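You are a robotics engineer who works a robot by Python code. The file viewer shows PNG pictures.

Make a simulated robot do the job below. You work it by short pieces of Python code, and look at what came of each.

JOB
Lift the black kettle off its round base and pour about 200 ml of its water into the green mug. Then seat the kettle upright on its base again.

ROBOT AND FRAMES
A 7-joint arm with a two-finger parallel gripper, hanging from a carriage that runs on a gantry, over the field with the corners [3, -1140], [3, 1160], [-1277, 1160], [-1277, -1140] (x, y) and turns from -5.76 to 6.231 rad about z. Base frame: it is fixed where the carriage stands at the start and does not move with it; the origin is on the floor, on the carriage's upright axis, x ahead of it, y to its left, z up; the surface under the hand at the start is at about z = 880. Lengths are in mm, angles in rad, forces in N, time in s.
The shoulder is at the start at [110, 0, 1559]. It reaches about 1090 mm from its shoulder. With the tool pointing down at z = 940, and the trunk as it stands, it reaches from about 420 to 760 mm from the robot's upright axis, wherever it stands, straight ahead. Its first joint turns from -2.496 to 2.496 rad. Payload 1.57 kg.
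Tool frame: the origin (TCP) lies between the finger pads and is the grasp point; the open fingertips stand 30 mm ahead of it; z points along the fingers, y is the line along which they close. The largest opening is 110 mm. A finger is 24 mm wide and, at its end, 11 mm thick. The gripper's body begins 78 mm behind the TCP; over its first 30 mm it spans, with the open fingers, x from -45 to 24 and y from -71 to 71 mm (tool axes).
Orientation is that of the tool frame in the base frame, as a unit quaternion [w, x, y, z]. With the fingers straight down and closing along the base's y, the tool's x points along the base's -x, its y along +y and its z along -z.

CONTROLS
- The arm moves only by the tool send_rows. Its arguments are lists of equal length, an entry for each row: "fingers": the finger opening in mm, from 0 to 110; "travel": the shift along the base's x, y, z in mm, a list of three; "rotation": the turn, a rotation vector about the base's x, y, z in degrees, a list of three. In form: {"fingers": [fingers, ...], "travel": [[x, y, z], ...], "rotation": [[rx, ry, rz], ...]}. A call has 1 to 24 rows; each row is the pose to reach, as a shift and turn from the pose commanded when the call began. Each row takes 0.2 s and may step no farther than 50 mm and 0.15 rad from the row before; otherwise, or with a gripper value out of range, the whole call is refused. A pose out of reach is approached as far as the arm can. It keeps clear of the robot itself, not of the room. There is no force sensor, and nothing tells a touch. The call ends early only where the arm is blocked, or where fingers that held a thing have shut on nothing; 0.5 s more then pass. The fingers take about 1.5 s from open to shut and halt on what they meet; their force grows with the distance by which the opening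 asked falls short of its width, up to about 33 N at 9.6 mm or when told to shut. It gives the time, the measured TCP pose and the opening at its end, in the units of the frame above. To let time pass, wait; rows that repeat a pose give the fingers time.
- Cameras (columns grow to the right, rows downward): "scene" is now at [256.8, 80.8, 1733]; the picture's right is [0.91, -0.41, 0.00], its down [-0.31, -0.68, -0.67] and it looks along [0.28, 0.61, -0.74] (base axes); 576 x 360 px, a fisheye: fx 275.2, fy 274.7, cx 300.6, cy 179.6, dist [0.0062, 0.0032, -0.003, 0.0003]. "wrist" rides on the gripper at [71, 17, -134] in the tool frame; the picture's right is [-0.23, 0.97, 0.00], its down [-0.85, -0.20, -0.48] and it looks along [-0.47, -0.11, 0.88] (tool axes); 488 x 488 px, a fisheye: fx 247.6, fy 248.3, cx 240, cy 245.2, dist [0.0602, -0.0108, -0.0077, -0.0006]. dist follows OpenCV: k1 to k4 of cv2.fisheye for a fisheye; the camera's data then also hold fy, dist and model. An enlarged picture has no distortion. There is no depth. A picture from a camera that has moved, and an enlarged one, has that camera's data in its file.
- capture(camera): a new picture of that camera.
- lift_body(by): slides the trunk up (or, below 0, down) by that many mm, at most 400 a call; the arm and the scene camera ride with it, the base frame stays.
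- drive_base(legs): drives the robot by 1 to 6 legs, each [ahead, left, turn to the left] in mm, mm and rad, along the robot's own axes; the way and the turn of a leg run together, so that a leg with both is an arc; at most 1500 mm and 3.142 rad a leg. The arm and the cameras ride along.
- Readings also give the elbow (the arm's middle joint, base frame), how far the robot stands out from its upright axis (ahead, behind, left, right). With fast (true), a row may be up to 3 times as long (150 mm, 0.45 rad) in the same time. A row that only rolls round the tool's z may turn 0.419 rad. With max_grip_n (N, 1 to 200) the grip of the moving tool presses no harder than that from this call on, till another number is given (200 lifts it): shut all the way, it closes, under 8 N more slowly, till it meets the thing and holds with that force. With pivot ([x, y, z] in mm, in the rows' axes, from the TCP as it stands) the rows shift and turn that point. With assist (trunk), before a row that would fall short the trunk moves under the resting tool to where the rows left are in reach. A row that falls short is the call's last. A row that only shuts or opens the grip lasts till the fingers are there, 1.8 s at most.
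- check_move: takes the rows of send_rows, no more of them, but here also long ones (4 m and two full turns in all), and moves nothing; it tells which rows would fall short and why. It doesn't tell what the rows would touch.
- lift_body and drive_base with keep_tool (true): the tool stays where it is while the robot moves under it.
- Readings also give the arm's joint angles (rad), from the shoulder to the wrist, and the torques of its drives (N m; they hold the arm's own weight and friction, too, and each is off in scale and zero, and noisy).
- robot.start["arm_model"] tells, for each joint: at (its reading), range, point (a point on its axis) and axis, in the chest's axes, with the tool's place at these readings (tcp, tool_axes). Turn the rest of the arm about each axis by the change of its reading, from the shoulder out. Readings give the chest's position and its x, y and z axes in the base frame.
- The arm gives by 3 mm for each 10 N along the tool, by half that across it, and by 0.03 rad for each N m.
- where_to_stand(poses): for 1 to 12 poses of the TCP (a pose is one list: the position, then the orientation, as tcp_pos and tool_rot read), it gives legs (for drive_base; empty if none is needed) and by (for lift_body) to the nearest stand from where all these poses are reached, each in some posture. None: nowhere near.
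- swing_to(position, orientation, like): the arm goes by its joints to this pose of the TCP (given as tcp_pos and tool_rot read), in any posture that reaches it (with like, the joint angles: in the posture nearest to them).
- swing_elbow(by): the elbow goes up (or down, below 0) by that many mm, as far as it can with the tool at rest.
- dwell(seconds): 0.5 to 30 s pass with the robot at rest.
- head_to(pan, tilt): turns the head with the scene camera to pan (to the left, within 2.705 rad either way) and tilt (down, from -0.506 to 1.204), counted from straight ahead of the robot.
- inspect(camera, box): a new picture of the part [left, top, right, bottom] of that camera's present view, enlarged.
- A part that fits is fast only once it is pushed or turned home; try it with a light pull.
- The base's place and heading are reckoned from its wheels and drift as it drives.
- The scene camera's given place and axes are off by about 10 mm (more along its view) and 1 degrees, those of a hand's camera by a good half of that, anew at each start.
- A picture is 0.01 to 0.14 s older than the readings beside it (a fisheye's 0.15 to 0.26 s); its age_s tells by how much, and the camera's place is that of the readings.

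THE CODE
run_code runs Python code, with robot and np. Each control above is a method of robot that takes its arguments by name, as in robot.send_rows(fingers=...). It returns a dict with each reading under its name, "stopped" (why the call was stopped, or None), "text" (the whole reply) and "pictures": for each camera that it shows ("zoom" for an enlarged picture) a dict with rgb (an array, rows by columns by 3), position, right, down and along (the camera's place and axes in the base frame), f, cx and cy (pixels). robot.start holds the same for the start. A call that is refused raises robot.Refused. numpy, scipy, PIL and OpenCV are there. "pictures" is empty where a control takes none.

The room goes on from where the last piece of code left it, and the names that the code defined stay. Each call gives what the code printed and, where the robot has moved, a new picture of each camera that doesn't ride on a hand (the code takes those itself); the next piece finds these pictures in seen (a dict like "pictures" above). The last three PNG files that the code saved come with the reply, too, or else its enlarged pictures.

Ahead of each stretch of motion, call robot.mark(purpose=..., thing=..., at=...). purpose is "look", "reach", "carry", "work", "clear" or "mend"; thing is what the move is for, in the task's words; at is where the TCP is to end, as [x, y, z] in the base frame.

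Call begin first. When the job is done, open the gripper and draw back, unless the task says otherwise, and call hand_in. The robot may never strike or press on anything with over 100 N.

Request:
begin()

```text
The code runs in /workdir/runs/start0.
time_s: 0.0
tcp_pos: [717.1, -183.1, 1285.0]
tool_rot: [0.0, 0.0, 1.0, 0.0]
gripper_width: 110.1
joint angles: [0.967, 0.634, -0.422, 0.072, 0.278, -0.686, -0.014]
joint torques: [-0.89, 13.3, 4.67, 4.28, -0.06, 0.16, -0.35]
elbow: [503.1, -182.4, 1525.3]
trunk travel left (down, up): [-413.0, 182.0]
robot x, y, heading: [3.6, -1.2, 0.002]
stands out: [770.0, 140.0, 129.0, 255.0]
chest position: [-0.4, -1.0, 1473.9]
chest axes: [[1.0, 0.0, 0.0], [0.0, 1.0, 0.0], [0.0, 0.0, 1.0]]
head pan, tilt: [1.143, 0.838]
at 0 s; pictures: scene
```

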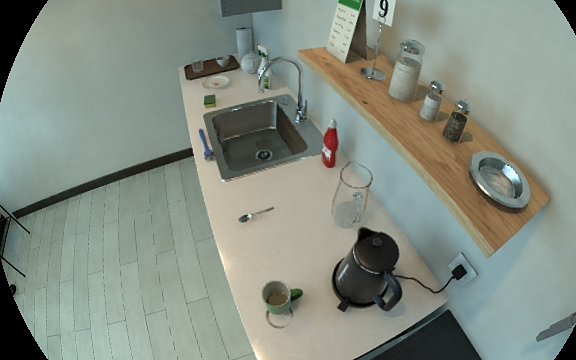

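```python
import json
s=robot.start
for k,v in s.items():
    if k!='pictures': print(k, v)
for k,v in s['pictures'].items():
    print(k,{a:b for a,b in v.items() if a!='rgb'})
z1=robot.inspect(camera='scene',box=[320,215,420,320])
z2=robot.inspect(camera='scene',box=[245,265,325,335])
w=robot.capture(camera='wrist')
from PIL import Image
Image.fromarray(z1['pictures']['zoom']['rgb']).save('z1.png')
Image.fromarray(z2['pictures']['zoom']['rgb']).save('z2.png')
Image.fromarray(w['pictures']['wrist']['rgb']).save('w.png')
print(z1['text'])
print({a:b for a,b in z1['pictures']['zoom'].items() if a!='rgb'}, z1['pictures']['zoom']['rgb'].shape)
print({a:b for a,b in w['pictures']['wrist'].items() if a!='rgb'})
```

```text
stopped None
text time_s: 0.0
tcp_pos: [717.1, -183.1, 1285.0]
tool_rot: [0.0, 0.0, 1.0, 0.0]
gripper_width: 110.1
joint angles: [0.967, 0.634, -0.422, 0.072, 0.278, -0.686, -0.014]
joint torques: [-0.89, 13.3, 4.67, 4.28, -0.06, 0.16, -0.35]
elbow: [503.1, -182.4, 1525.3]
trunk travel left (down, up): [-413.0, 182.0]
robot x, y, heading: [3.6, -1.2, 0.002]
stands out: [770.0, 140.0, 129.0, 255.0]
chest position: [-0.4, -1.0, 1473.9]
chest axes: [[1.0, 0.0, 0.0], [0.0, 1.0, 0.0], [0.0, 0.0, 1.0]]
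head pan, tilt: [1.143, 0.838]
time_s 0.0
tcp_pos [717.1, -183.1, 1285.0]
tool_rot [0.0, 0.0, 1.0, 0.0]
gripper_width 110.1
joint angles [0.967, 0.634, -0.422, 0.072, 0.278, -0.686, -0.014]
joint torques [-0.89, 13.3, 4.67, 4.28, -0.06, 0.16, -0.35]
elbow [503.1, -182.4, 1525.3]
trunk travel left (down, up) [-413.0, 182.0]
robot x, y, heading [3.6, -1.2, 0.002]
stands out [770.0, 140.0, 129.0, 255.0]
chest position [-0.4, -1.0, 1473.9]
chest axes [[1.0, 0.0, 0.0], [0.0, 1.0, 0.0], [0.0, 0.0, 1.0]]
head pan, tilt [1.143, 0.838]
arm_model {'at': [0.96674, 0.63303, -0.42324, 0.07103, 0.27681, -0.68661, -0.01466], 'range': [[-2.46091, 2.46091], [-0.41888, 0.64577], [-0.62832, 0.62832], [-0.29671, 0.64577], [-2.86234, 2.86234], [-0.68068, 0.68068], [-3.00197, 3.00197]], 'point': [[110.0, 0.0, 85.0], [167.2, -82.9, -72.1], [256.2, -164.7, -31.9], [502.4, -180.9, 49.4], [559.9, -181.7, 80.0], [717.2, -184.0, 44.6], [717.2, -184.0, -15.4]], 'axis': [[0.0, 0.0, -1.0], [-2.4691, -1.704, 0.0], [0.3661, -0.5304, -1.8933], [-0.5706, -3.8396, 0.9653], [0.8825, -0.013, 0.4701], [-0.0442, -2.9997, 0.0002], [0.0002, -0.0001, -1.0]], 'slides': [False, False, False, False, False, False, False], 'tcp': [717.3, -184.0, -188.4], 'tool_axes': [[-1.0, 0.0, -0.0002], [0.0, 1.0, -0.0001], [0.0002, -0.0001, -1.0]]}
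scene {'position': array([ 256.8,   80.8, 1733. ]), 'right': array([ 0.91  , -0.4145,  0.    ]), 'down': array([-0.3083, -0.6768, -0.6685]), 'along': array([ 0.2771,  0.6084, -0.7437]), 'f': 275.2, 'cx': 300.6, 'cy': 179.6, 'fy': 274.7, 'dist': array([ 0.0062,  0.0032, -0.003 ,  0.0003]), 'model': 'fisheye', 'age_s': 0.186}
wrist {'position': array([ 645.9, -167. , 1419.5]), 'right': array([ 2.269e-01,  9.739e-01, -7.000e-04]), 'down': array([ 0.8555, -0.199 ,  0.4779]), 'along': array([ 0.4653, -0.1091, -0.8784]), 'f': 247.6, 'cx': 240.0, 'cy': 245.2, 'fy': 248.3, 'dist': array([ 0.0602, -0.0108, -0.0077, -0.0006]), 'model': 'fisheye', 'age_s': 0.185}
4.43 times; it has an f, cx and cy of its own
{'position': array([ 256.8,   80.8, 1733. ]), 'right': array([ 0.91  , -0.4145,  0.    ]), 'down': array([-0.3083, -0.6768, -0.6685]), 'along': array([ 0.2771,  0.6084, -0.7437]), 'f': 1219.9, 'cx': -67.0, 'cy': -158.5, 'age_s': 0.186} (576, 576, 3)
{'position': array([ 645.9, -167. , 1419.5]), 'right': array([ 2.269e-01,  9.739e-01, -7.000e-04]), 'down': array([ 0.8555, -0.199 ,  0.4779]), 'along': array([ 0.4653, -0.1091, -0.8784]), 'f': 247.6, 'cx': 240.0, 'cy': 245.2, 'fy': 248.3, 'dist': array([ 0.0602, -0.0108, -0.0077, -0.0006]), 'model': 'fisheye', 'age_s': 0.185}
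at 0 s; pictures: z1.png, z2.png, w.png
```

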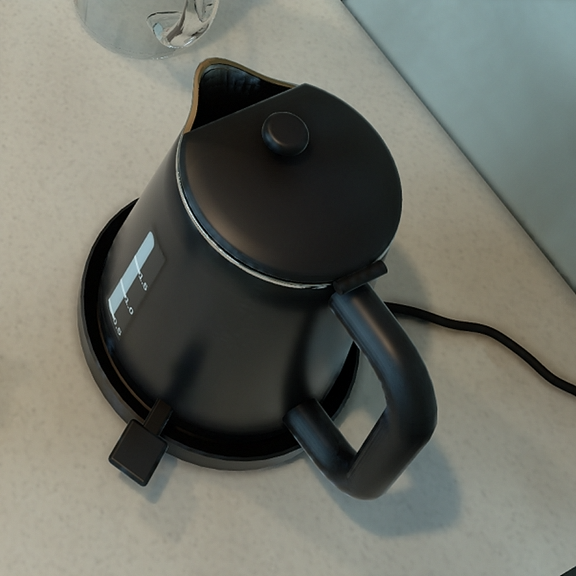

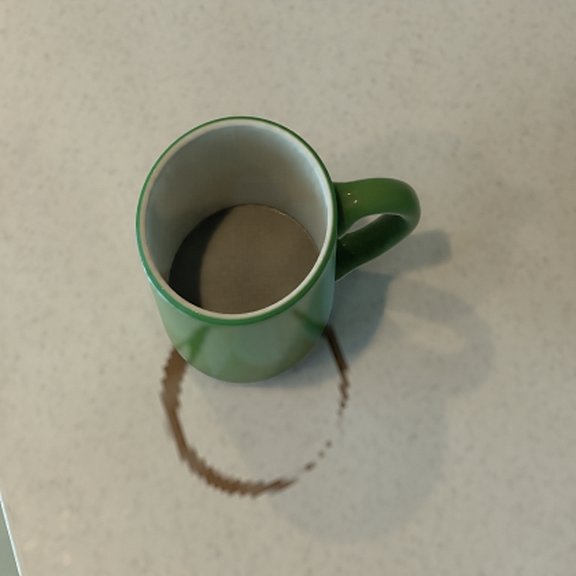

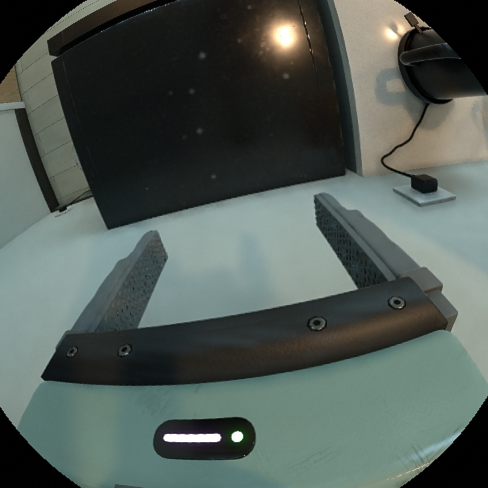

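```python
import cv2
from scipy.spatial.transform import Rotation as Rot
def ray(p,u,v):
    if p.get('model')=='fisheye':
        K=np.array([[p['f'],0,p['cx']],[0,p['fy'],p['cy']],[0,0,1.]])
        xd=(u-p['cx'])/p['f']; yd=(v-p['cy'])/p['fy']
        rd=np.hypot(xd,yd); th=rd; k=p['dist']
        for i in range(30):
            g=th*(1+k[0]*th**2+k[1]*th**4+k[2]*th**6+k[3]*th**8)-rd
            dg=1+3*k[0]*th**2+5*k[1]*th**4+7*k[2]*th**6+9*k[3]*th**8
            th-=g/dg
        s=np.sin(th)/max(rd,1e-9)
        d=xd*s*np.array(p['right'])+yd*s*np.array(p['down'])+np.cos(th)*np.array(p['along'])
    else:
        d=(u-p['cx'])/p['f']*np.array(p['right'])+(v-p['cy'])/p.get('fy',p['f'])*np.array(p['down'])+np.array(p['along'])
    return np.array(p['position'],float),d/np.linalg.norm(d)
def onz(p,u,v,z):
    o,d=ray(p,u,v); return o+d*(z-o[2])/d[2]
def proj(p,P):
    P=np.atleast_2d(np.array(P,float))-np.array(p['position'])
    x=P@np.array(p['right']);y=P@np.array(p['down']);z=P@np.array(p['along'])
    if p.get('model')=='fisheye':
        r=np.hypot(x,y);th=np.arctan2(r,z);k=p['dist']
        rd=th*(1+k[0]*th**2+k[1]*th**4+k[2]*th**6+k[3]*th**8)
        return np.c_[p['cx']+p['f']*rd*x/r,p['cy']+p['fy']*rd*y/r]
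    return np.c_[p['cx']+p['f']*x/z,p['cy']+p.get('fy',p['f'])*y/z]
def tri(obs):
    A=np.zeros((3,3));b=np.zeros(3);rs=[]
    for p,u,v in obs:
        o,d=ray(p,u,v);M=np.eye(3)-np.outer(d,d);A+=M;b+=M@o;rs.append((o,M))
    X=np.linalg.solve(A,b)
    return X,[float(np.linalg.norm(M@(X-o))) for o,M in rs]
def zoom(cam,box,name=None):
    p=robot.inspect(camera=cam,box=box)['pictures']['zoom']
    if name: Image.fromarray(p['rgb']).save(name)
    return p
np.set_printoptions(precision=3,suppress=True)
S0=s['pictures']['scene'];W0=w['pictures']['wrist']
Zk=z1['pictures']['zoom'];Zm=z2['pictures']['zoom']
Wk=zoom('wrist',[380,5,488,113],'wk.png')
Zg=zoom('scene',[325,250,365,290],'zg.png')
Zall=zoom('scene',[235,150,485,360],'zall.png')
print('mug bottom',onz(Zm,250,330,880))
print('base',onz(Zk,220,330,880))
for u,v in [(445,303),(350,360),(257,358),(180,68)]: print(onz(S0,u,v,880))
print(Wk['rgb'].shape,{a:b for a,b in Wk.items() if a!='rgb'})
```

```text
mug bottom [290.157 318.641 880.   ]
base [566.943 283.098 880.   ]
[784.113  70.921 880.   ]
[412.575  76.649 880.   ]
[169.732 195.434 880.   ]
[ 191.276 2288.44   880.   ]
(488, 488, 3) {'position': array([ 645.9, -167. , 1419.5]), 'right': array([ 0.227,  0.974, -0.001]), 'down': array([ 0.856, -0.199,  0.478]), 'along': array([ 0.465, -0.109, -0.878]), 'f': 325.3, 'cx': -209.8, 'cy': 697.4, 'age_s': 0.185}
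at 0 s; pictures: wk.png, zg.png, zall.png
```

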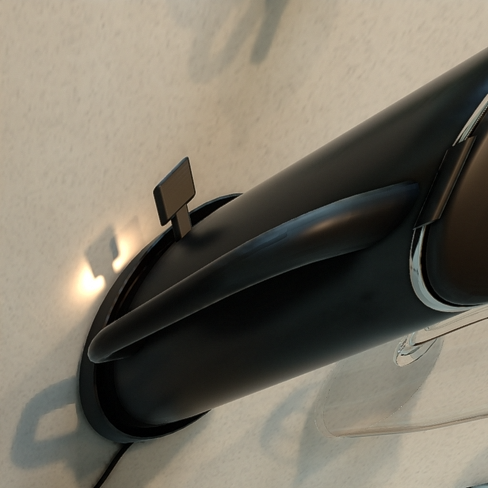

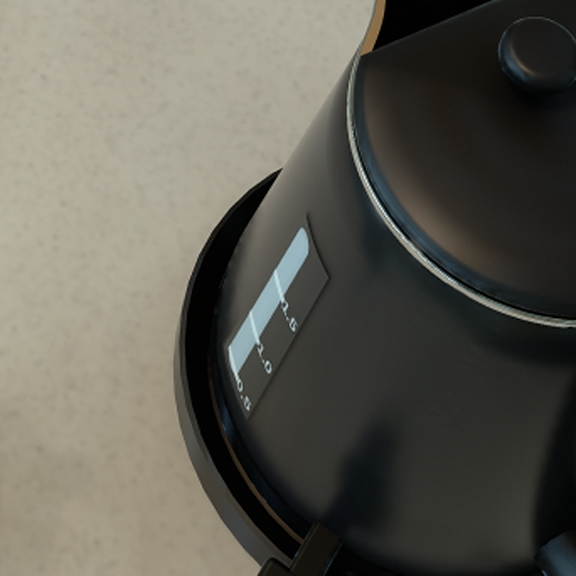

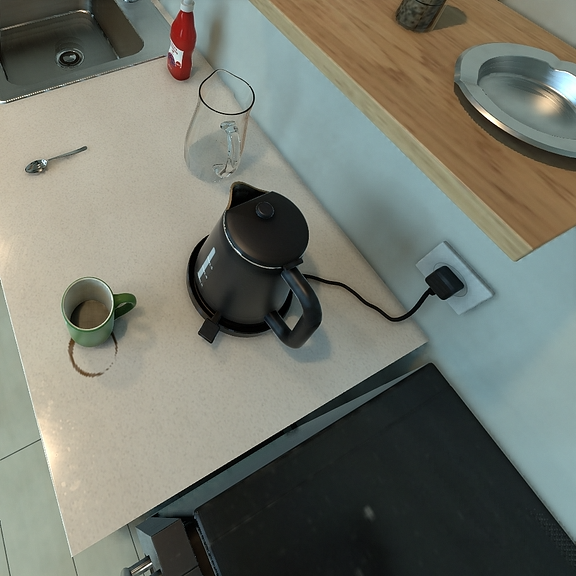

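```python
print('paddle')
for a,b in [((131,419),(196,194)),((168,442),(163,225)),((143,486),(154,191)),((108,460),(187,157))]:
    print(tri([(Zk,*a),(Wk,*b)]))
print('hinge',tri([(Zk,336,287),(Wk,470,139)]),tri([(Zk,385,267),(Wk,420,227)]))
Zg2=zoom('scene',[332,258,352,278],'zg.png')
Wp=zoom('wrist',[330,110,460,240],'wp.png')
Wh=zoom('wrist',[395,25,475,105],'wh.png')
print(Zg2['f'])
```

```text
paddle
(array([470.726, 250.651, 935.584]), [5.379734089053813, 5.379734089053898])
(array([483.919, 229.257, 933.945]), [4.103997732042067, 4.103997732042143])
(array([458.691, 215.769, 931.77 ]), [5.363859544790555, 5.363859544790728])
(array([446.125, 236.407, 934.817]), [5.359783260185397, 5.359783260185523])
hinge (array([ 549.95 ,  223.119, 1122.091]), [5.836487963221452, 5.83648796322147]) (array([ 579.491,  220.943, 1120.112]), [4.869714215573788, 4.869714215573574])
2148.8
at 0 s; pictures: zg.png, wp.png, wh.png
```

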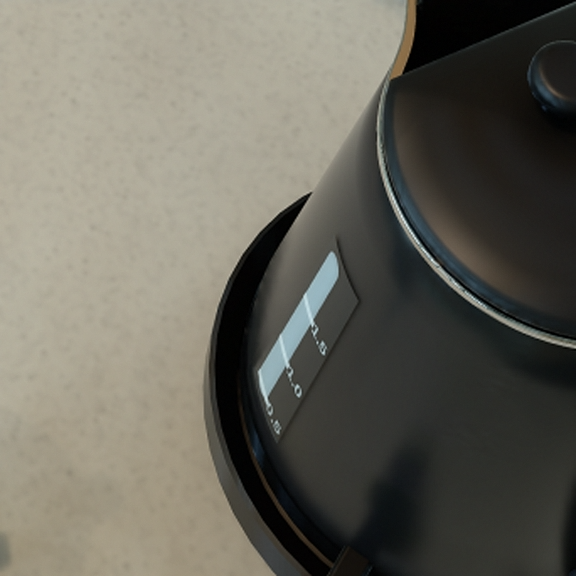

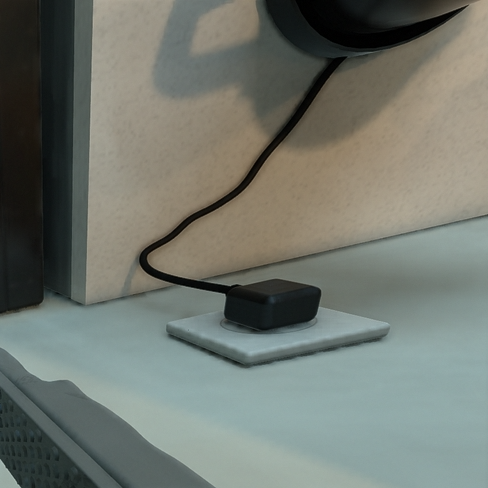

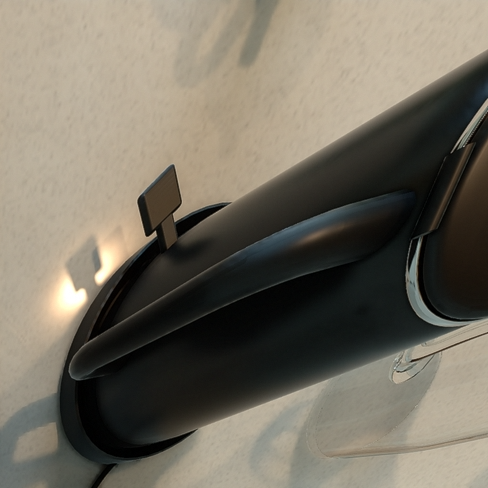

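```python
print('counter corner',tri([(Zall,426,343),(Wp,85,304)]))
print('cable at base', onz(Wp,338,60,893))
for z in (880,890,900):
    print(z,'front edge',onz(Zall,71,556,z),onz(Zall,0,280,z),onz(S0,180,68,z),'back',onz(Zall,426,343,z),onz(Zall,265,140,z))
# handle outline in plane x=565
def onplane(p,u,v,P0,n):
    o,d=ray(p,u,v);n=np.array(n,float);return o+d*((np.array(P0)-o)@n)/(d@n)
for uv in [(348,296),(375,330),(398,365),(411,400),(405,432),(385,462),(365,478),(345,470),(320,440),(303,415)]:
    print(uv,onplane(Zk,*uv,[565,0,0],[1,0,0]))
print('knob',onplane(Zk,287,129,[563,0,0],[1,0,0]),'spout',onplane(Zk,205,61,[561,0,0],[1,0,0]))
# shelf
for uv in [(489,257),(551,198),(298,52)]:
    print(uv,onplane(S0,*uv,[775,0,0],[1,0,0]))
am=s['arm_model']
Q0=np.array(am['at']);AX=np.array(am['axis']);PT=np.array(am['point']);RNG=np.array(am['range'])
def fk(q,full=False):
    R=np.eye(3);t=np.zeros(3);pts=[];axs=[]
    for i in range(7):
        pts.append(R@PT[i]+t);axs.append(R@AX[i])
        Ri=Rot.from_rotvec(AX[i]*(q[i]-Q0[i])).as_matrix()
        ti=PT[i]-Ri@PT[i]
        t=R@ti+t;R=R@Ri
    p=R@np.array(am['tcp'])+t;Rt=R@np.array(am['tool_axes']).T
    return (p,Rt,np.array(pts),np.array(axs)) if full else (p,Rt)
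print(fk(np.zeros(7),True))
Image.fromarray(S0['rgb']).resize((1728,1080),Image.LANCZOS).save('s0.png')
```

```text
counter corner (array([808.805,  76.528, 882.666]), [12.314902369507099, 12.314902369507214])
cable at base [660.908 277.722 893.   ]
880 front edge [167.67   76.821 880.   ] [169.879 472.715 880.   ] [ 191.276 2288.44   880.   ] back [797.695  70.664 880.   ] [802.593 536.982 880.   ]
890 front edge [168.715  76.868 890.   ] [170.898 468.121 890.   ] [ 192.044 2262.559  890.   ] back [791.354  70.783 890.   ] [796.195 531.634 890.   ]
900 front edge [169.759  76.914 900.   ] [171.917 463.526 900.   ] [ 192.812 2236.679  900.   ] back [785.013  70.902 900.   ] [789.796 526.286 900.   ]
(348, 296) [ 565.     221.397 1084.499]
(375, 330) [ 565.     200.161 1088.113]
(398, 365) [ 565.     181.072 1086.992]
(411, 400) [ 565.     165.984 1076.107]
(405, 432) [ 565.     158.122 1047.653]
(385, 462) [ 565.     155.29  1002.867]
(365, 478) [565.    157.049 965.129]
(345, 470) [565.    167.495 945.034]
(320, 440) [565.   188.5  936.22]
(303, 415) [565.    205.013 934.143]
knob [ 563.     295.567 1143.981] spout [ 561.     363.268 1113.903]
(489, 257) [ 775.      95.312 1192.705]
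(551, 198) [ 775.      86.766 1436.344]
(298, 52) [ 775.    1248.632 1230.495]
(array([ 132.909,   26.82 , -875.255]), array([[-1.   ,  0.   , -0.001],
       [ 0.   ,  1.   , -0.   ],
       [ 0.001, -0.   , -1.   ]]), array([[ 110.   ,    0.   ,   85.   ],
       [ 210.719,   -0.008,  -72.1  ],
       [ 210.764,   26.779, -196.642],
       [ 238.311,   26.729, -454.959],
       [ 238.267,   26.779, -520.099],
       [ 133.007,   26.806, -642.255],
       [ 132.956,   26.81 , -702.255]]), array([[ 0.   ,  0.   , -1.   ],
       [ 0.   , -3.   ,  0.   ],
       [-2.   ,  0.   ,  0.   ],
       [-0.   , -4.   , -0.   ],
       [-0.   , -0.   , -1.   ],
       [-0.   , -3.   ,  0.   ],
       [-0.001, -0.   , -1.   ]]))
at 0 s; pictures: s0.png
```

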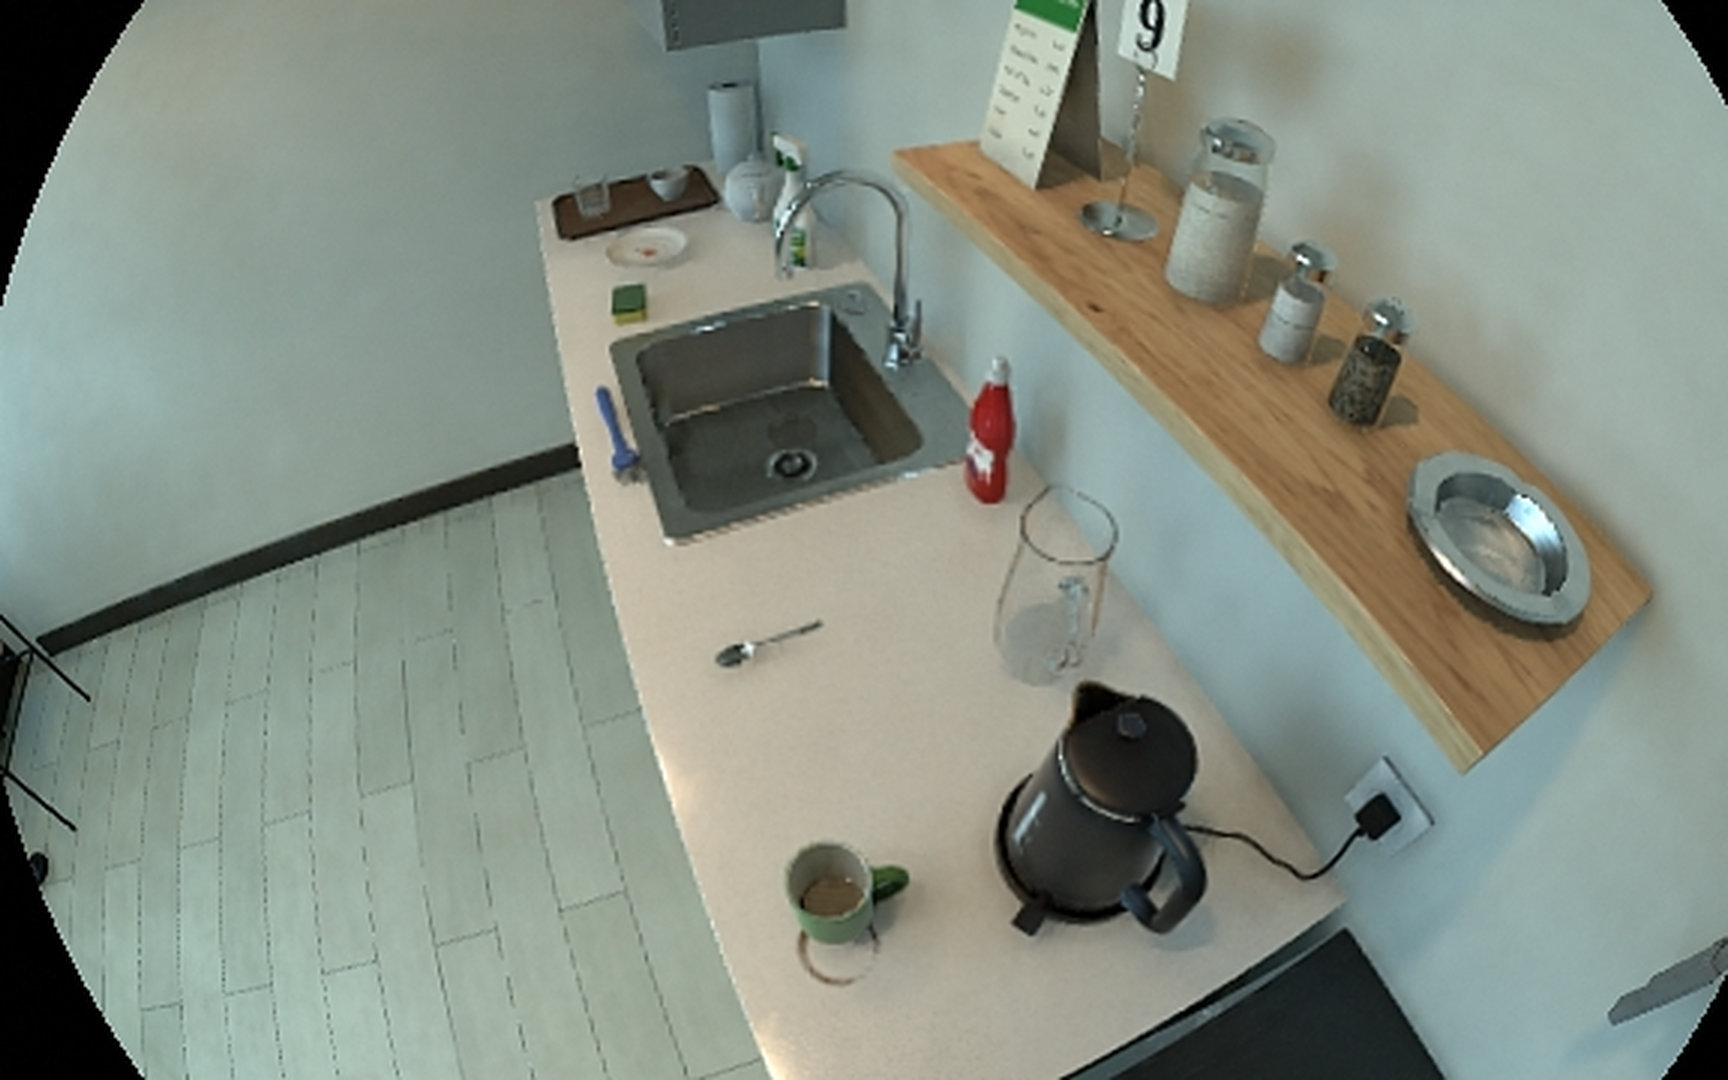

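```python
Wf1=zoom('wrist',[295,180,445,330],'wf1.png')
Wf2=zoom('wrist',[50,215,190,355],'wf2.png')
Sf=zoom('scene',[520,295,576,351],'sf.png')
def T_of(r):
    q=r['tool_rot'];return np.array(r['tcp_pos'],float),Rot.from_quat([q[1],q[2],q[3],q[0]]).as_matrix()
p0,R0=T_of(s)
print(R0.T@(W0['position']-p0))
print(proj(Sf,[p0+R0@np.array([a,55,30]) for a in (-12,12)]))
for Wf,sg in((Wf1,1),(Wf2,-1)):
    print(proj(Wf,[p0+R0@np.array([a,55*sg,z]) for z in (30,0,-30,-50) for a in (-12,12)]))
```

```text
[  71.2   16.1 -134.5]
[[315.082 108.682]
 [302.237 122.526]]
[[ 52.487 164.437]
 [ 46.068  91.742]
 [ 83.574 209.47 ]
 [ 78.414 126.788]
 [127.637 273.302]
 [125.57  177.883]
 [168.882 333.052]
 [171.166 227.285]]
[[451.858 133.744]
 [423.143  64.767]
 [425.84  190.841]
 [390.3   114.175]
 [389.903 269.703]
 [343.837 184.07 ]
 [357.227 341.41 ]
 [300.44  249.352]]
at 0 s; pictures: wf1.png, wf2.png, sf.png
```

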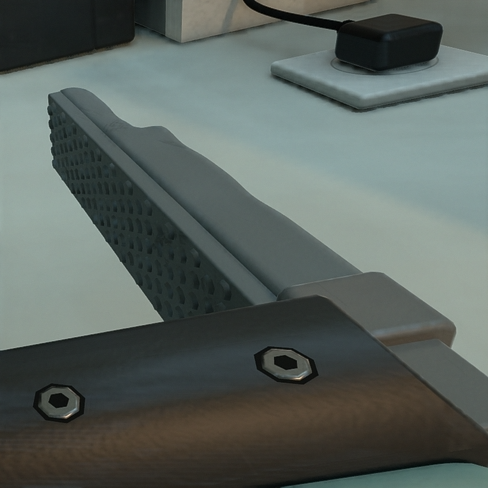

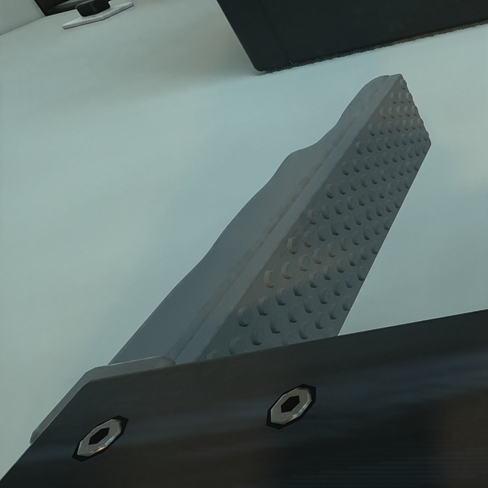

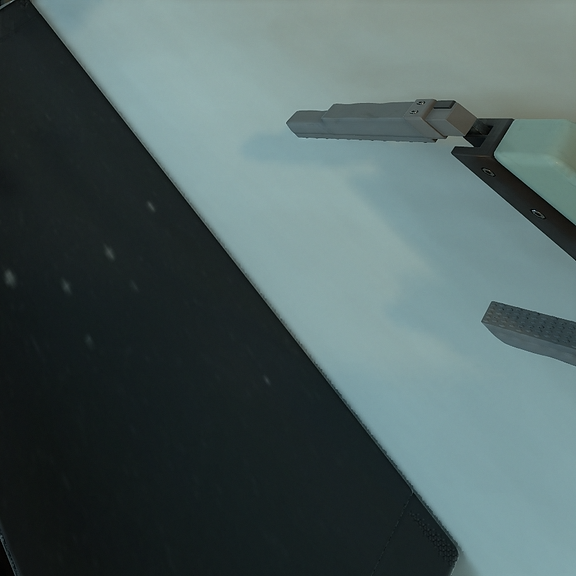

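```python
from scipy.optimize import least_squares
GR=np.linalg.norm(AX,axis=1)
def Rz(a): return Rot.from_rotvec([0,0,a]).as_matrix()
def Rx(a): return Rot.from_rotvec([a,0,0]).as_matrix()
RH=np.array([[0,0,1],[1,0,0],[0,1,0.]]).T   # tool x up, y +X, z +Y
def toolR(yaw,pitch): return Rz(np.radians(yaw))@Rx(np.radians(pitch))@RH
def quat(R):
    q=Rot.from_matrix(R).as_quat();return [float(q[3]),float(q[0]),float(q[1]),float(q[2])]
def rodr(v):
    th=np.linalg.norm(v)
    if th<1e-12: return np.eye(3)
    k=v/th;K=np.array([[0,-k[2],k[1]],[k[2],0,-k[0]],[-k[1],k[0],0]])
    return np.eye(3)+np.sin(th)*K+(1-np.cos(th))*K@K
TCP0=np.array(am['tcp']);TA0=np.array(am['tool_axes']).T
def fkf(q):
    R=np.eye(3);t=np.zeros(3);pts=np.zeros((7,3));axs=np.zeros((7,3))
    for i in range(7):
        pts[i]=R@PT[i]+t;axs[i]=R@AX[i]
        Ri=rodr(AX[i]*(q[i]-Q0[i]));t=R@(PT[i]-Ri@PT[i])+t;R=R@Ri
    return R@TCP0+t,R@TA0,pts,axs
MID=RNG.mean(1);HALF=(RNG[:,1]-RNG[:,0])/2
def ik(P,R,q,chest,h,it=40,null=0.15):
    Rc=Rz(h);P=Rc.T@(np.array(P)-chest);R=Rc.T@R;q=np.array(q,float)
    for k in range(it):
        p,Rt,pts,axs=fkf(q)
        e=np.r_[(P-p)/300,cv2.Rodrigues(R@Rt.T)[0].ravel()]
        J=np.r_[np.cross(axs,p-pts).T/300,axs.T]/GR
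        Jp=J.T@np.linalg.inv(J@J.T+1e-3*np.eye(6))
        u=(q-MID)/HALF;g=-u**3/(HALF*GR)*null*(k<it-5)
        d=Jp@e+(np.eye(7)-Jp@J)@g
        d*=min(1,0.3/max(np.abs(d).max(),1e-9))
        q=np.clip(q+d/GR,RNG[:,0],RNG[:,1])
    p,Rt,pts,axs=fkf(q)
    err=np.linalg.norm(P-p)+300*np.linalg.norm(cv2.Rodrigues(R@Rt.T)[0])
    return q,err,(Rc@pts.T).T+chest
A=15
G=np.array([565,193,1078.]);LIP=np.array([0,182,36.])
def pourpose(lip,yaw,tilt,A=A):
    Rk=Rz(np.radians(yaw))@Rx(-np.radians(tilt))
    return np.array(lip)-Rk@LIP,Rk@toolR(0,A)
def keyposes(yaw,A=A):
    return [(G-toolR(0,A)[:,2]*100,toolR(0,A)),(G,toolR(0,A)),(G+[0,0,50],toolR(0,A)),pourpose([400,340,1100],yaw*.7,25,A),pourpose([300,310,1030],yaw,55,A),pourpose([295,315,1005],yaw,72,A),pourpose([295,315,1005],yaw,90,A)]
print(robot.where_to_stand(poses=[list(map(float,P))+quat(R) for P,R in keyposes(35)]))
import time;t0=time.time()
rng=np.random.default_rng(0)
for chest,h in [([0,0,1474],0),([0,0,1350],0),([-60,-90,1350],1.0)]:
    chest=np.array(chest,float);print(chest,h)
    for P,R in [keyposes(35)[i] for i in (1,5)]:
        sols=[]
        for n in range(25):
            q,err,pts=ik(P,R,MID+HALF*rng.uniform(-.9,.9,7),chest,h,it=80)
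            if err<1 and not any(np.abs((q-x)*GR).max()<.5 for x in sols):
                sols.append(q);print('  ',(q-MID)/HALF,'elbow',pts[3].round())
        print('  --')
print(time.time()-t0)
```

```text
{'stopped': None, 'text': 'legs: []\nby: 0.0', 'legs': [], 'by': 0.0, 'pictures': {}}
[   0.    0. 1474.] 0
   [-0.125  0.003  0.228  0.232 -0.357  0.69  -0.564] elbow [ 365.   33. 1061.]
   [ 0.398 -0.162 -0.813 -0.273 -0.889  0.699 -0.72 ] elbow [ 399.   14. 1146.]
   [ 0.327  0.255 -0.392 -0.587  0.398 -0.825  0.172] elbow [ 467. -157. 1162.]
   [ 0.173 -0.014 -0.063  0.157  0.583 -0.978  0.467] elbow [ 354.  -59. 1048.]
  --
   [-0.357  0.002  0.839  0.846 -0.503  0.81  -0.146] elbow [ 397.   36. 1174.]
   [-0.165  0.393  0.812  0.883  0.852 -0.944  0.97 ] elbow [ 490.  -48. 1278.]
  --
[   0.    0. 1350.] 0
   [ 0.644 -0.231 -0.963 -0.349  0.075 -0.835  0.41 ] elbow [ 377. -126. 1061.]
   [-0.104  0.011  0.237  0.534 -0.402  0.582 -0.381] elbow [371.  17. 940.]
   [ 0.005  0.033  0.408  0.302  0.813 -0.828  0.577] elbow [ 369. -103.  965.]
   [ 0.484  0.266 -0.805 -0.651  0.377 -0.706  0.243] elbow [ 450. -189. 1108.]
   [ 0.774 -0.773 -0.76  -0.486  0.851  0.658 -0.61 ] elbow [ 366.   12. 1085.]
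  --
   [-0.334  0.405  0.805  0.988 -0.309  0.878  0.074] elbow [ 478.  114. 1157.]
  --
[ -60.  -90. 1350.] 1.0
   [ 0.287  0.243  0.271  0.126 -0.373  0.71  -0.493] elbow [ 367.   52. 1022.]
   [ 0.714  0.402 -0.489 -0.483  0.484 -0.832  0.304] elbow [ 407. -141. 1115.]
   [ 0.602  0.198 -0.218  0.08   0.564 -0.917  0.535] elbow [355. -74. 999.]
  --
  --
4.506023406982422
at 0 s; pictures: scene
```

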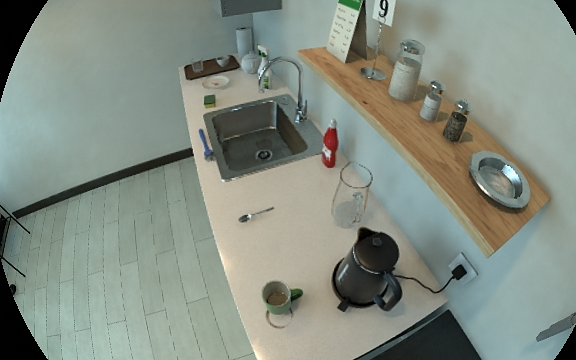

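```python
from scipy.spatial.transform import Slerp
def dense(keys,ds=50,da=0.2):
    out=[keys[0]]
    for (P0,Ra),(P1,Rb) in zip(keys[:-1],keys[1:]):
        rv=Rot.from_matrix(Rb@Ra.T).as_rotvec()
        n=int(max(1,np.ceil(np.linalg.norm(P1-P0)/ds),np.ceil(np.linalg.norm(rv)/da)))
        for i in range(1,n+1): out.append((P0+(P1-P0)*i/n,rodr(rv*i/n)@Ra))
    return out
def track(path,q,chest,h,it=12,null=0.15):
    qs=[];es=[];ps=[]
    for P,R in path:
        q,e,pts=ik(P,R,q,chest,h,it=it,null=null);qs.append(q);es.append(e);ps.append(pts)
    return np.array(qs),np.array(es),np.array(ps)
res=[];t0=time.time()
qg=MID+HALF*np.array([0.1,0.255,-0.2,-0.587,0.398,-0.825,0.172])
for yaw in (0,20,40):
  path=dense(keyposes(yaw)[1:],120,0.45)
  for X in (-200,-100,0):
    for Y in (-450,-350,-250,-150,-50):
      for Z in (1250,1360,1474):
        chest=np.array([X,Y,Z],float)
        q,e,pts=ik(*path[0],qg,chest,0,it=40)
        if e>1: continue
        qs,es,ps=track(path,q,chest,0)
        if es.max()>1: continue
        u=np.abs((qs-MID)/HALF).max(0)
        res.append((u.max(),yaw,X,Y,Z,u,((qs-MID)/HALF)[:,3].max(),ps[:,3,2].min()))
res.sort(key=lambda r:r[0])
for r in res[:40]: print(r[1:5],r[5],round(r[6],2),round(r[7]))
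print(time.time()-t0,len(res))
```

```text
3.767483711242676 0
at 0 s; pictures: none, as the robot has not moved
```

```python
seeds={'up-':[0.1,0.255,-0.2,-0.587,0.398,-0.825,0.172],'dn-':[0.1,0,0,0.3,0.6,-0.9,0.45],'dn+':[-0.1,0,0.2,0.3,-0.36,0.69,-0.56],'up+':[0.2,0,-0.3,-0.4,-0.8,0.7,-0.7]}
def search(yaws,As,Xs,Ys,Zs,names):
    res=[]
    for A_ in As:
     for yaw in yaws:
      path=dense(keyposes(yaw,A_)[1:],120,0.45)
      for X in Xs:
        for Y in Ys:
          for Z in Zs:
           for nm in names:
            chest=np.array([X,Y,Z],float)
            q,e,pts=ik(*path[0],MID+HALF*np.array(seeds[nm]),chest,0,it=40)
            if e>3: continue
            qs,es,ps=track(path,q,chest,0)
            u=np.abs((qs-MID)/HALF).max(0)
            res.append((max(es.max()-3,0)+u.max(),A_,yaw,X,Y,Z,nm,u,es.argmax(),len(es),((qs-MID)/HALF)[:,3],ps[:,3,2].min()))
    res.sort(key=lambda r:r[0]);return res
t0=time.time()
res=search((0,30),(15,),(-150,0),(-400,-250,-100,50),(1350,1474,1600),list(seeds))
for r in res[:40]: print(round(r[0],2),r[1:7],r[7],r[8],r[9],r[10][[0,-1]],round(r[11]))
print(time.time()-t0,len(res))
```

```text
0.85 (15, 0, 0, -250, 1474, 'dn+') [0.721 0.311 0.849 0.703 0.835 0.833 0.638] 0 8 [0.091 0.112] 1050
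0.87 (15, 30, 0, -250, 1474, 'dn+') [0.659 0.386 0.708 0.463 0.854 0.87  0.638] 0 8 [0.091 0.071] 1081
0.94 (15, 30, 0, -100, 1474, 'dn+') [0.62  0.121 0.94  0.725 0.626 0.928 0.578] 0 8 [0.234 0.501] 1060
0.96 (15, 0, 0, -250, 1350, 'dn+') [0.698 0.578 0.939 0.771 0.94  0.96  0.456] 6 8 [0.364 0.069] 964
0.97 (15, 30, 0, -250, 1474, 'up+') [0.53  0.414 0.469 0.516 0.945 0.973 0.676] 0 8 [-0.003  0.219] 1102
0.98 (15, 0, 0, -100, 1474, 'dn+') [0.631 0.365 0.975 0.926 0.731 0.912 0.578] 0 8 [0.234 0.599] 1049
1.0 (15, 30, 0, -250, 1350, 'dn+') [0.618 0.612 0.729 0.515 0.939 0.999 0.456] 6 8 [0.364 0.058] 964
1.0 (15, 0, 0, -250, 1350, 'up+') [0.67  0.579 0.746 0.906 0.946 1.    0.479] 4 8 [0.291 0.114] 986
1.0 (15, 30, 0, -100, 1474, 'up+') [0.595 0.191 0.812 0.823 0.682 1.    0.605] 7 8 [0.132 0.533] 1082
1.0 (15, 30, 0, 50, 1474, 'dn+') [0.44  0.115 1.    0.951 0.484 0.886 0.566] 7 8 [0.197 0.951] 1066
11.72 (15, 30, 0, 50, 1474, 'up+') [0.44  0.079 0.991 0.99  0.639 1.    0.583] 3 8 [0.123 0.956] 1074
12.33 (15, 0, 0, -250, 1474, 'up+') [0.55  0.388 0.469 0.796 0.992 1.    0.676] 6 8 [-0.003  0.304] 1069
14.11 (15, 0, 0, -100, 1474, 'up+') [0.629 0.103 0.952 1.    0.751 0.926 0.605] 5 8 [0.132 0.603] 1049
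22.88 (15, 0, -150, -100, 1350, 'dn+') [0.576 0.528 0.901 0.789 0.852 1.    0.57 ] 7 8 [-0.056  0.113] 1004
22.93 (15, 30, 0, -250, 1350, 'up+') [0.609 0.611 0.517 0.597 0.94  1.    0.479] 6 8 [0.291 0.071] 993
28.77 (15, 30, 0, -400, 1350, 'dn+') [0.552 0.79  0.441 0.409 1.    0.791 0.567] 7 8 [ 0.098 -0.409] 1028
31.66 (15, 30, 0, -400, 1350, 'up+') [0.459 0.78  0.441 0.382 1.    0.831 0.596] 7 8 [ 0.044 -0.382] 1045
45.59 (15, 30, 0, 50, 1350, 'dn+') [0.437 0.509 1.    1.    0.332 0.934 0.4  ] 6 8 [0.523 1.   ] 952
64.45 (15, 30, -150, -100, 1350, 'dn+') [0.534 0.593 0.776 0.379 0.894 1.    0.57 ] 6 8 [-0.056  0.018] 1060
64.85 (15, 30, 0, -400, 1350, 'dn-') [0.372 0.984 1.    0.287 0.599 0.94  0.8  ] 4 8 [-0.101 -0.224] 1027
65.37 (15, 0, 0, -400, 1350, 'dn+') [0.687 0.747 0.751 0.459 1.    0.761 0.567] 7 8 [ 0.098 -0.3  ] 1002
66.24 (15, 30, 0, -400, 1350, 'up-') [0.393 1.    0.911 0.535 0.624 0.926 0.789] 6 8 [-0.342 -0.255] 1064
69.85 (15, 0, 0, -400, 1350, 'up+') [0.563 0.728 0.441 0.536 1.    0.888 0.596] 7 8 [ 0.044 -0.249] 1014
70.3 (15, 30, 0, 50, 1350, 'up+') [0.437 0.509 1.    1.    0.609 0.959 0.359] 5 8 [0.456 1.   ] 976
101.34 (15, 0, 0, 50, 1474, 'dn+') [0.455 0.429 1.    1.    0.621 0.872 0.566] 6 8 [0.197 1.   ] 1064
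102.3 (15, 0, 0, 50, 1474, 'up+') [0.455 0.341 1.    1.    0.66  0.985 0.583] 6 8 [0.123 1.   ] 1045
122.45 (15, 30, 0, -100, 1350, 'dn+') [0.703 0.425 1.    0.826 0.693 1.    0.412] 7 8 [0.502 0.249] 945
146.72 (15, 0, 0, -100, 1350, 'up+') [0.709 0.384 1.    1.    0.711 1.    0.41 ] 7 8 [0.426 0.414] 974
146.72 (15, 0, 0, -100, 1350, 'dn+') [0.709 0.384 1.    1.    0.648 1.    0.412] 7 8 [0.502 0.414] 945
155.61 (15, 30, 0, -100, 1474, 'dn-') [0.467 0.419 1.    0.835 0.773 1.    1.   ] 7 8 [0.135 0.715] 1049
156.2 (15, 30, 0, -250, 1474, 'dn-') [0.654 0.427 1.    0.747 0.593 1.    0.954] 7 8 [-0.145  0.373] 1083
173.27 (15, 0, -150, 50, 1350, 'dn+') [0.49  0.403 1.    0.947 0.579 1.    0.556] 7 8 [-0.07   0.426] 1004
182.32 (15, 30, -150, -100, 1350, 'up+') [0.126 0.592 0.712 0.378 1.    1.    0.591] 7 8 [-0.097  0.219] 1072
186.31 (15, 0, 0, -250, 1474, 'up-') [0.441 1.    1.    1.    0.542 0.722 0.224] 7 8 [-0.368 -0.198] 1122
191.42 (15, 0, -150, 50, 1350, 'up+') [0.356 0.583 0.678 1.    0.727 1.    0.583] 7 8 [-0.129  0.884] 1055
291.96 (15, 30, 0, 50, 1350, 'dn-') [0.327 0.759 1.    0.772 1.    1.    1.   ] 7 8 [0.354 0.706] 944
329.0 (15, 30, -150, 50, 1350, 'up+') [0.183 0.57  1.    0.346 1.    1.    0.583] 7 8 [-0.129  0.306] 1076
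340.39 (15, 30, -150, 50, 1350, 'dn+') [0.423 0.637 0.813 0.58  0.66  1.    0.556] 7 8 [-0.07   0.332] 1059
342.5 (15, 30, -150, -100, 1350, 'up-') [0.419 1.    1.    0.44  0.563 1.    0.818] 6 8 [-0.351  0.026] 1091
346.15 (15, 30, 0, -100, 1350, 'up+') [0.619 0.633 0.782 0.961 0.66  1.    0.41 ] 7 8 [0.426 0.479] 974
5.531087636947632 70
at 0 s; pictures: none, as the robot has not moved
```

```python
Zs=zoom('scene',[465,180,560,275],'zs.png')
for uv in [(493,251),(298,51),(551,198),(400,142)]: print(onz(S0,*uv,1428))
def keyposes(yaw,A=A):
    d=Rz(np.radians(yaw))@[0,1,0];M=np.array([290,316,0.])
    return [(G-toolR(0,A)[:,2]*100,toolR(0,A)),(G,toolR(0,A)),(G+[0,0,50],toolR(0,A)),pourpose([400,340,1120],yaw*.6,20,A),pourpose(M-30*d+[0,0,1030],yaw,55,A),pourpose(M-20*d+[0,0,1010],yaw,72,A),pourpose(M-20*d+[0,0,1010],yaw,90,A)]
res=[];t0=time.time()
for A_ in (15,):
  for yaw in (25,40):
    path=dense(keyposes(yaw,A_)[1:],80,0.3)
    for h in (0,0.4,0.7):
      for Yj in (-300,-250,-200,-150,-100):
        for Z in (1420,1474,1520,1560):
            chest=np.array([0,Yj-110*np.sin(h),Z],float)
            q=MID+HALF*np.array(seeds['dn+']);q[0]+=h
            q,e,pts=ik(*path[0],q,chest,h,it=80)
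            if e>3: continue
            qs,es,ps=track(path,q,chest,h,it=16)
            u=np.abs((qs-MID)/HALF).max(0)
            sv=[]
            for q in qs:
                p,Rt,pts,axs=fkf(q);J=np.r_[np.cross(axs,p-pts).T/300,axs.T]/GR;sv.append(np.linalg.svd(J)[1][-1])
            res.append((max(es.max()-3,0)+u.max(),A_,yaw,h,Yj,Z,u,min(sv),sv[0],sv[-2],ps[:,3,2].min()))
res.sort(key=lambda r:r[0])
for r in res[:45]: print(round(r[0],2),r[1:6],r[6],np.array(r[7:10]),round(r[10]))
print(time.time()-t0)
```

```text
[ 563.144   91.912 1428.   ]
[ 574.717  797.231 1428.   ]
[ 789.576   86.934 1428.   ]
[ 571.085  339.121 1428.   ]
0.87 (15, 25, 0.4, -200, 1520) [0.482 0.197 0.761 0.595 0.76  0.874 0.738] [0.063 0.063 0.311] 1097
0.88 (15, 25, 0.7, -250, 1474) [0.359 0.378 0.737 0.512 0.845 0.879 0.678] [0.112 0.112 0.273] 1079
0.88 (15, 25, 0, -200, 1520) [0.646 0.194 0.76  0.608 0.761 0.881 0.713] [0.096 0.096 0.318] 1098
0.88 (15, 40, 0.7, -250, 1474) [0.331 0.428 0.61  0.267 0.872 0.885 0.678] [0.112 0.112 0.284] 1099
0.89 (15, 25, 0.4, -250, 1474) [0.493 0.364 0.757 0.545 0.837 0.888 0.65 ] [0.153 0.153 0.273] 1074
0.89 (15, 40, 0.4, -200, 1520) [0.466 0.255 0.702 0.363 0.784 0.891 0.738] [0.063 0.063 0.273] 1119
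0.89 (15, 25, 0.4, -150, 1520) [0.458 0.134 0.821 0.662 0.702 0.891 0.695] [0.108 0.108 0.341] 1098
0.89 (15, 25, 0.7, -150, 1520) [0.324 0.178 0.808 0.636 0.711 0.893 0.748] [0.045 0.045 0.33 ] 1095
0.89 (15, 40, 0.4, -250, 1474) [0.465 0.414 0.632 0.309 0.863 0.893 0.65 ] [0.153 0.153 0.28 ] 1087
0.9 (15, 25, 0.4, -100, 1520) [0.418 0.17  0.862 0.719 0.655 0.895 0.675] [0.123 0.123 0.37 ] 1098
0.9 (15, 25, 0.4, -300, 1474) [0.488 0.444 0.683 0.45  0.896 0.824 0.705] [0.09  0.09  0.293] 1080
0.9 (15, 25, 0, -150, 1520) [0.623 0.155 0.815 0.677 0.702 0.896 0.681] [0.126 0.126 0.348] 1097
0.9 (15, 25, 0, -300, 1474) [0.649 0.437 0.675 0.467 0.897 0.836 0.685] [0.119 0.119 0.299] 1078
0.9 (15, 25, 0, -100, 1520) [0.585 0.19  0.861 0.734 0.654 0.897 0.663] [0.138 0.138 0.375] 1097
0.9 (15, 40, 0, -200, 1520) [0.629 0.251 0.692 0.383 0.784 0.898 0.713] [0.096 0.096 0.278] 1116
0.9 (15, 25, 0.7, -100, 1520) [0.287 0.141 0.853 0.689 0.661 0.898 0.71 ] [0.084 0.084 0.358] 1097
0.9 (15, 25, 0, -250, 1474) [0.654 0.36  0.749 0.564 0.838 0.899 0.639] [0.171 0.171 0.281] 1070
0.9 (15, 40, 0, -250, 1474) [0.627 0.408 0.628 0.337 0.863 0.905 0.639] [0.171 0.171 0.283] 1082
0.92 (15, 40, 0.4, -150, 1520) [0.452 0.168 0.78  0.444 0.718 0.915 0.695] [0.108 0.108 0.282] 1113
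0.92 (15, 40, 0, -300, 1474) [0.616 0.481 0.527 0.255 0.916 0.843 0.685] [0.119 0.119 0.306] 1098
0.92 (15, 40, 0.4, -300, 1474) [0.455 0.49  0.53  0.231 0.916 0.834 0.705] [0.09  0.09  0.303] 1104
0.92 (15, 40, 0.7, -150, 1520) [0.317 0.189 0.762 0.408 0.732 0.916 0.748] [0.045 0.045 0.275] 1121
0.92 (15, 40, 0.4, -100, 1520) [0.42  0.092 0.836 0.552 0.658 0.92  0.675] [0.123 0.123 0.311] 1108
0.92 (15, 40, 0, -150, 1520) [0.616 0.165 0.772 0.468 0.717 0.921 0.681] [0.126 0.126 0.29 ] 1109
0.92 (15, 40, 0, -100, 1520) [0.586 0.088 0.833 0.574 0.656 0.923 0.663] [0.138 0.138 0.319] 1104
0.92 (15, 25, 0, -300, 1420) [0.639 0.525 0.69  0.502 0.925 0.892 0.582] [0.22  0.22  0.302] 1039
0.92 (15, 40, 0.7, -100, 1520) [0.289 0.141 0.824 0.51  0.669 0.925 0.71 ] [0.084 0.084 0.296] 1117
0.93 (15, 25, 0.4, -300, 1420) [0.478 0.532 0.7   0.48  0.925 0.883 0.592] [0.204 0.204 0.299] 1044
0.93 (15, 25, 0.7, -200, 1474) [0.352 0.298 0.789 0.602 0.779 0.93  0.639] [0.152 0.152 0.269] 1074
0.93 (15, 25, 0.7, -300, 1420) [0.344 0.544 0.681 0.443 0.931 0.875 0.611] [0.174 0.174 0.303] 1053
0.94 (15, 25, 0.4, -200, 1474) [0.485 0.284 0.802 0.637 0.77  0.936 0.62 ] [0.182 0.182 0.277] 1069
0.94 (15, 25, 0.7, -250, 1420) [0.351 0.479 0.758 0.541 0.879 0.937 0.575] [0.209 0.209 0.267] 1042
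0.94 (15, 40, 0, -300, 1420) [0.604 0.561 0.526 0.311 0.94  0.898 0.582] [0.22  0.22  0.315] 1045
0.94 (15, 40, 0.4, -300, 1420) [0.443 0.569 0.527 0.28  0.941 0.889 0.592] [0.204 0.204 0.313] 1052
0.94 (15, 40, 0.7, -200, 1474) [0.33  0.353 0.698 0.349 0.811 0.942 0.639] [0.152 0.152 0.256] 1086
0.94 (15, 25, 0, -200, 1474) [0.648 0.282 0.799 0.656 0.769 0.945 0.611] [0.198 0.198 0.284] 1065
0.95 (15, 40, 0.7, -250, 1420) [0.32  0.519 0.593 0.313 0.902 0.945 0.575] [0.209 0.209 0.293] 1047
0.95 (15, 40, 0.7, -300, 1420) [0.307 0.581 0.494 0.23  0.947 0.884 0.611] [0.174 0.174 0.313] 1065
0.95 (15, 25, 0.4, -250, 1420) [0.485 0.467 0.774 0.58  0.871 0.948 0.56 ] [0.235 0.235 0.263] 1034
0.95 (15, 40, 0.4, -200, 1474) [0.465 0.338 0.718 0.399 0.799 0.949 0.62 ] [0.182 0.182 0.253] 1076
0.95 (15, 40, 0.4, -250, 1420) [0.455 0.507 0.623 0.364 0.894 0.953 0.56 ] [0.235 0.235 0.287] 1034
0.96 (15, 40, 0, -200, 1474) [0.628 0.334 0.712 0.426 0.797 0.958 0.611] [0.198 0.198 0.258] 1071
0.96 (15, 25, 0, -250, 1420) [0.648 0.463 0.768 0.6   0.87  0.959 0.552] [0.249 0.249 0.266] 1028
0.96 (15, 25, 0.7, -150, 1474) [0.33  0.223 0.837 0.681 0.708 0.96  0.615] [0.171 0.171 0.29 ] 1071
0.96 (15, 40, 0, -250, 1420) [0.617 0.501 0.622 0.393 0.892 0.961 0.552] [0.249 0.249 0.286] 1028
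7.498557806015015
at 0 s; pictures: zs.png
```

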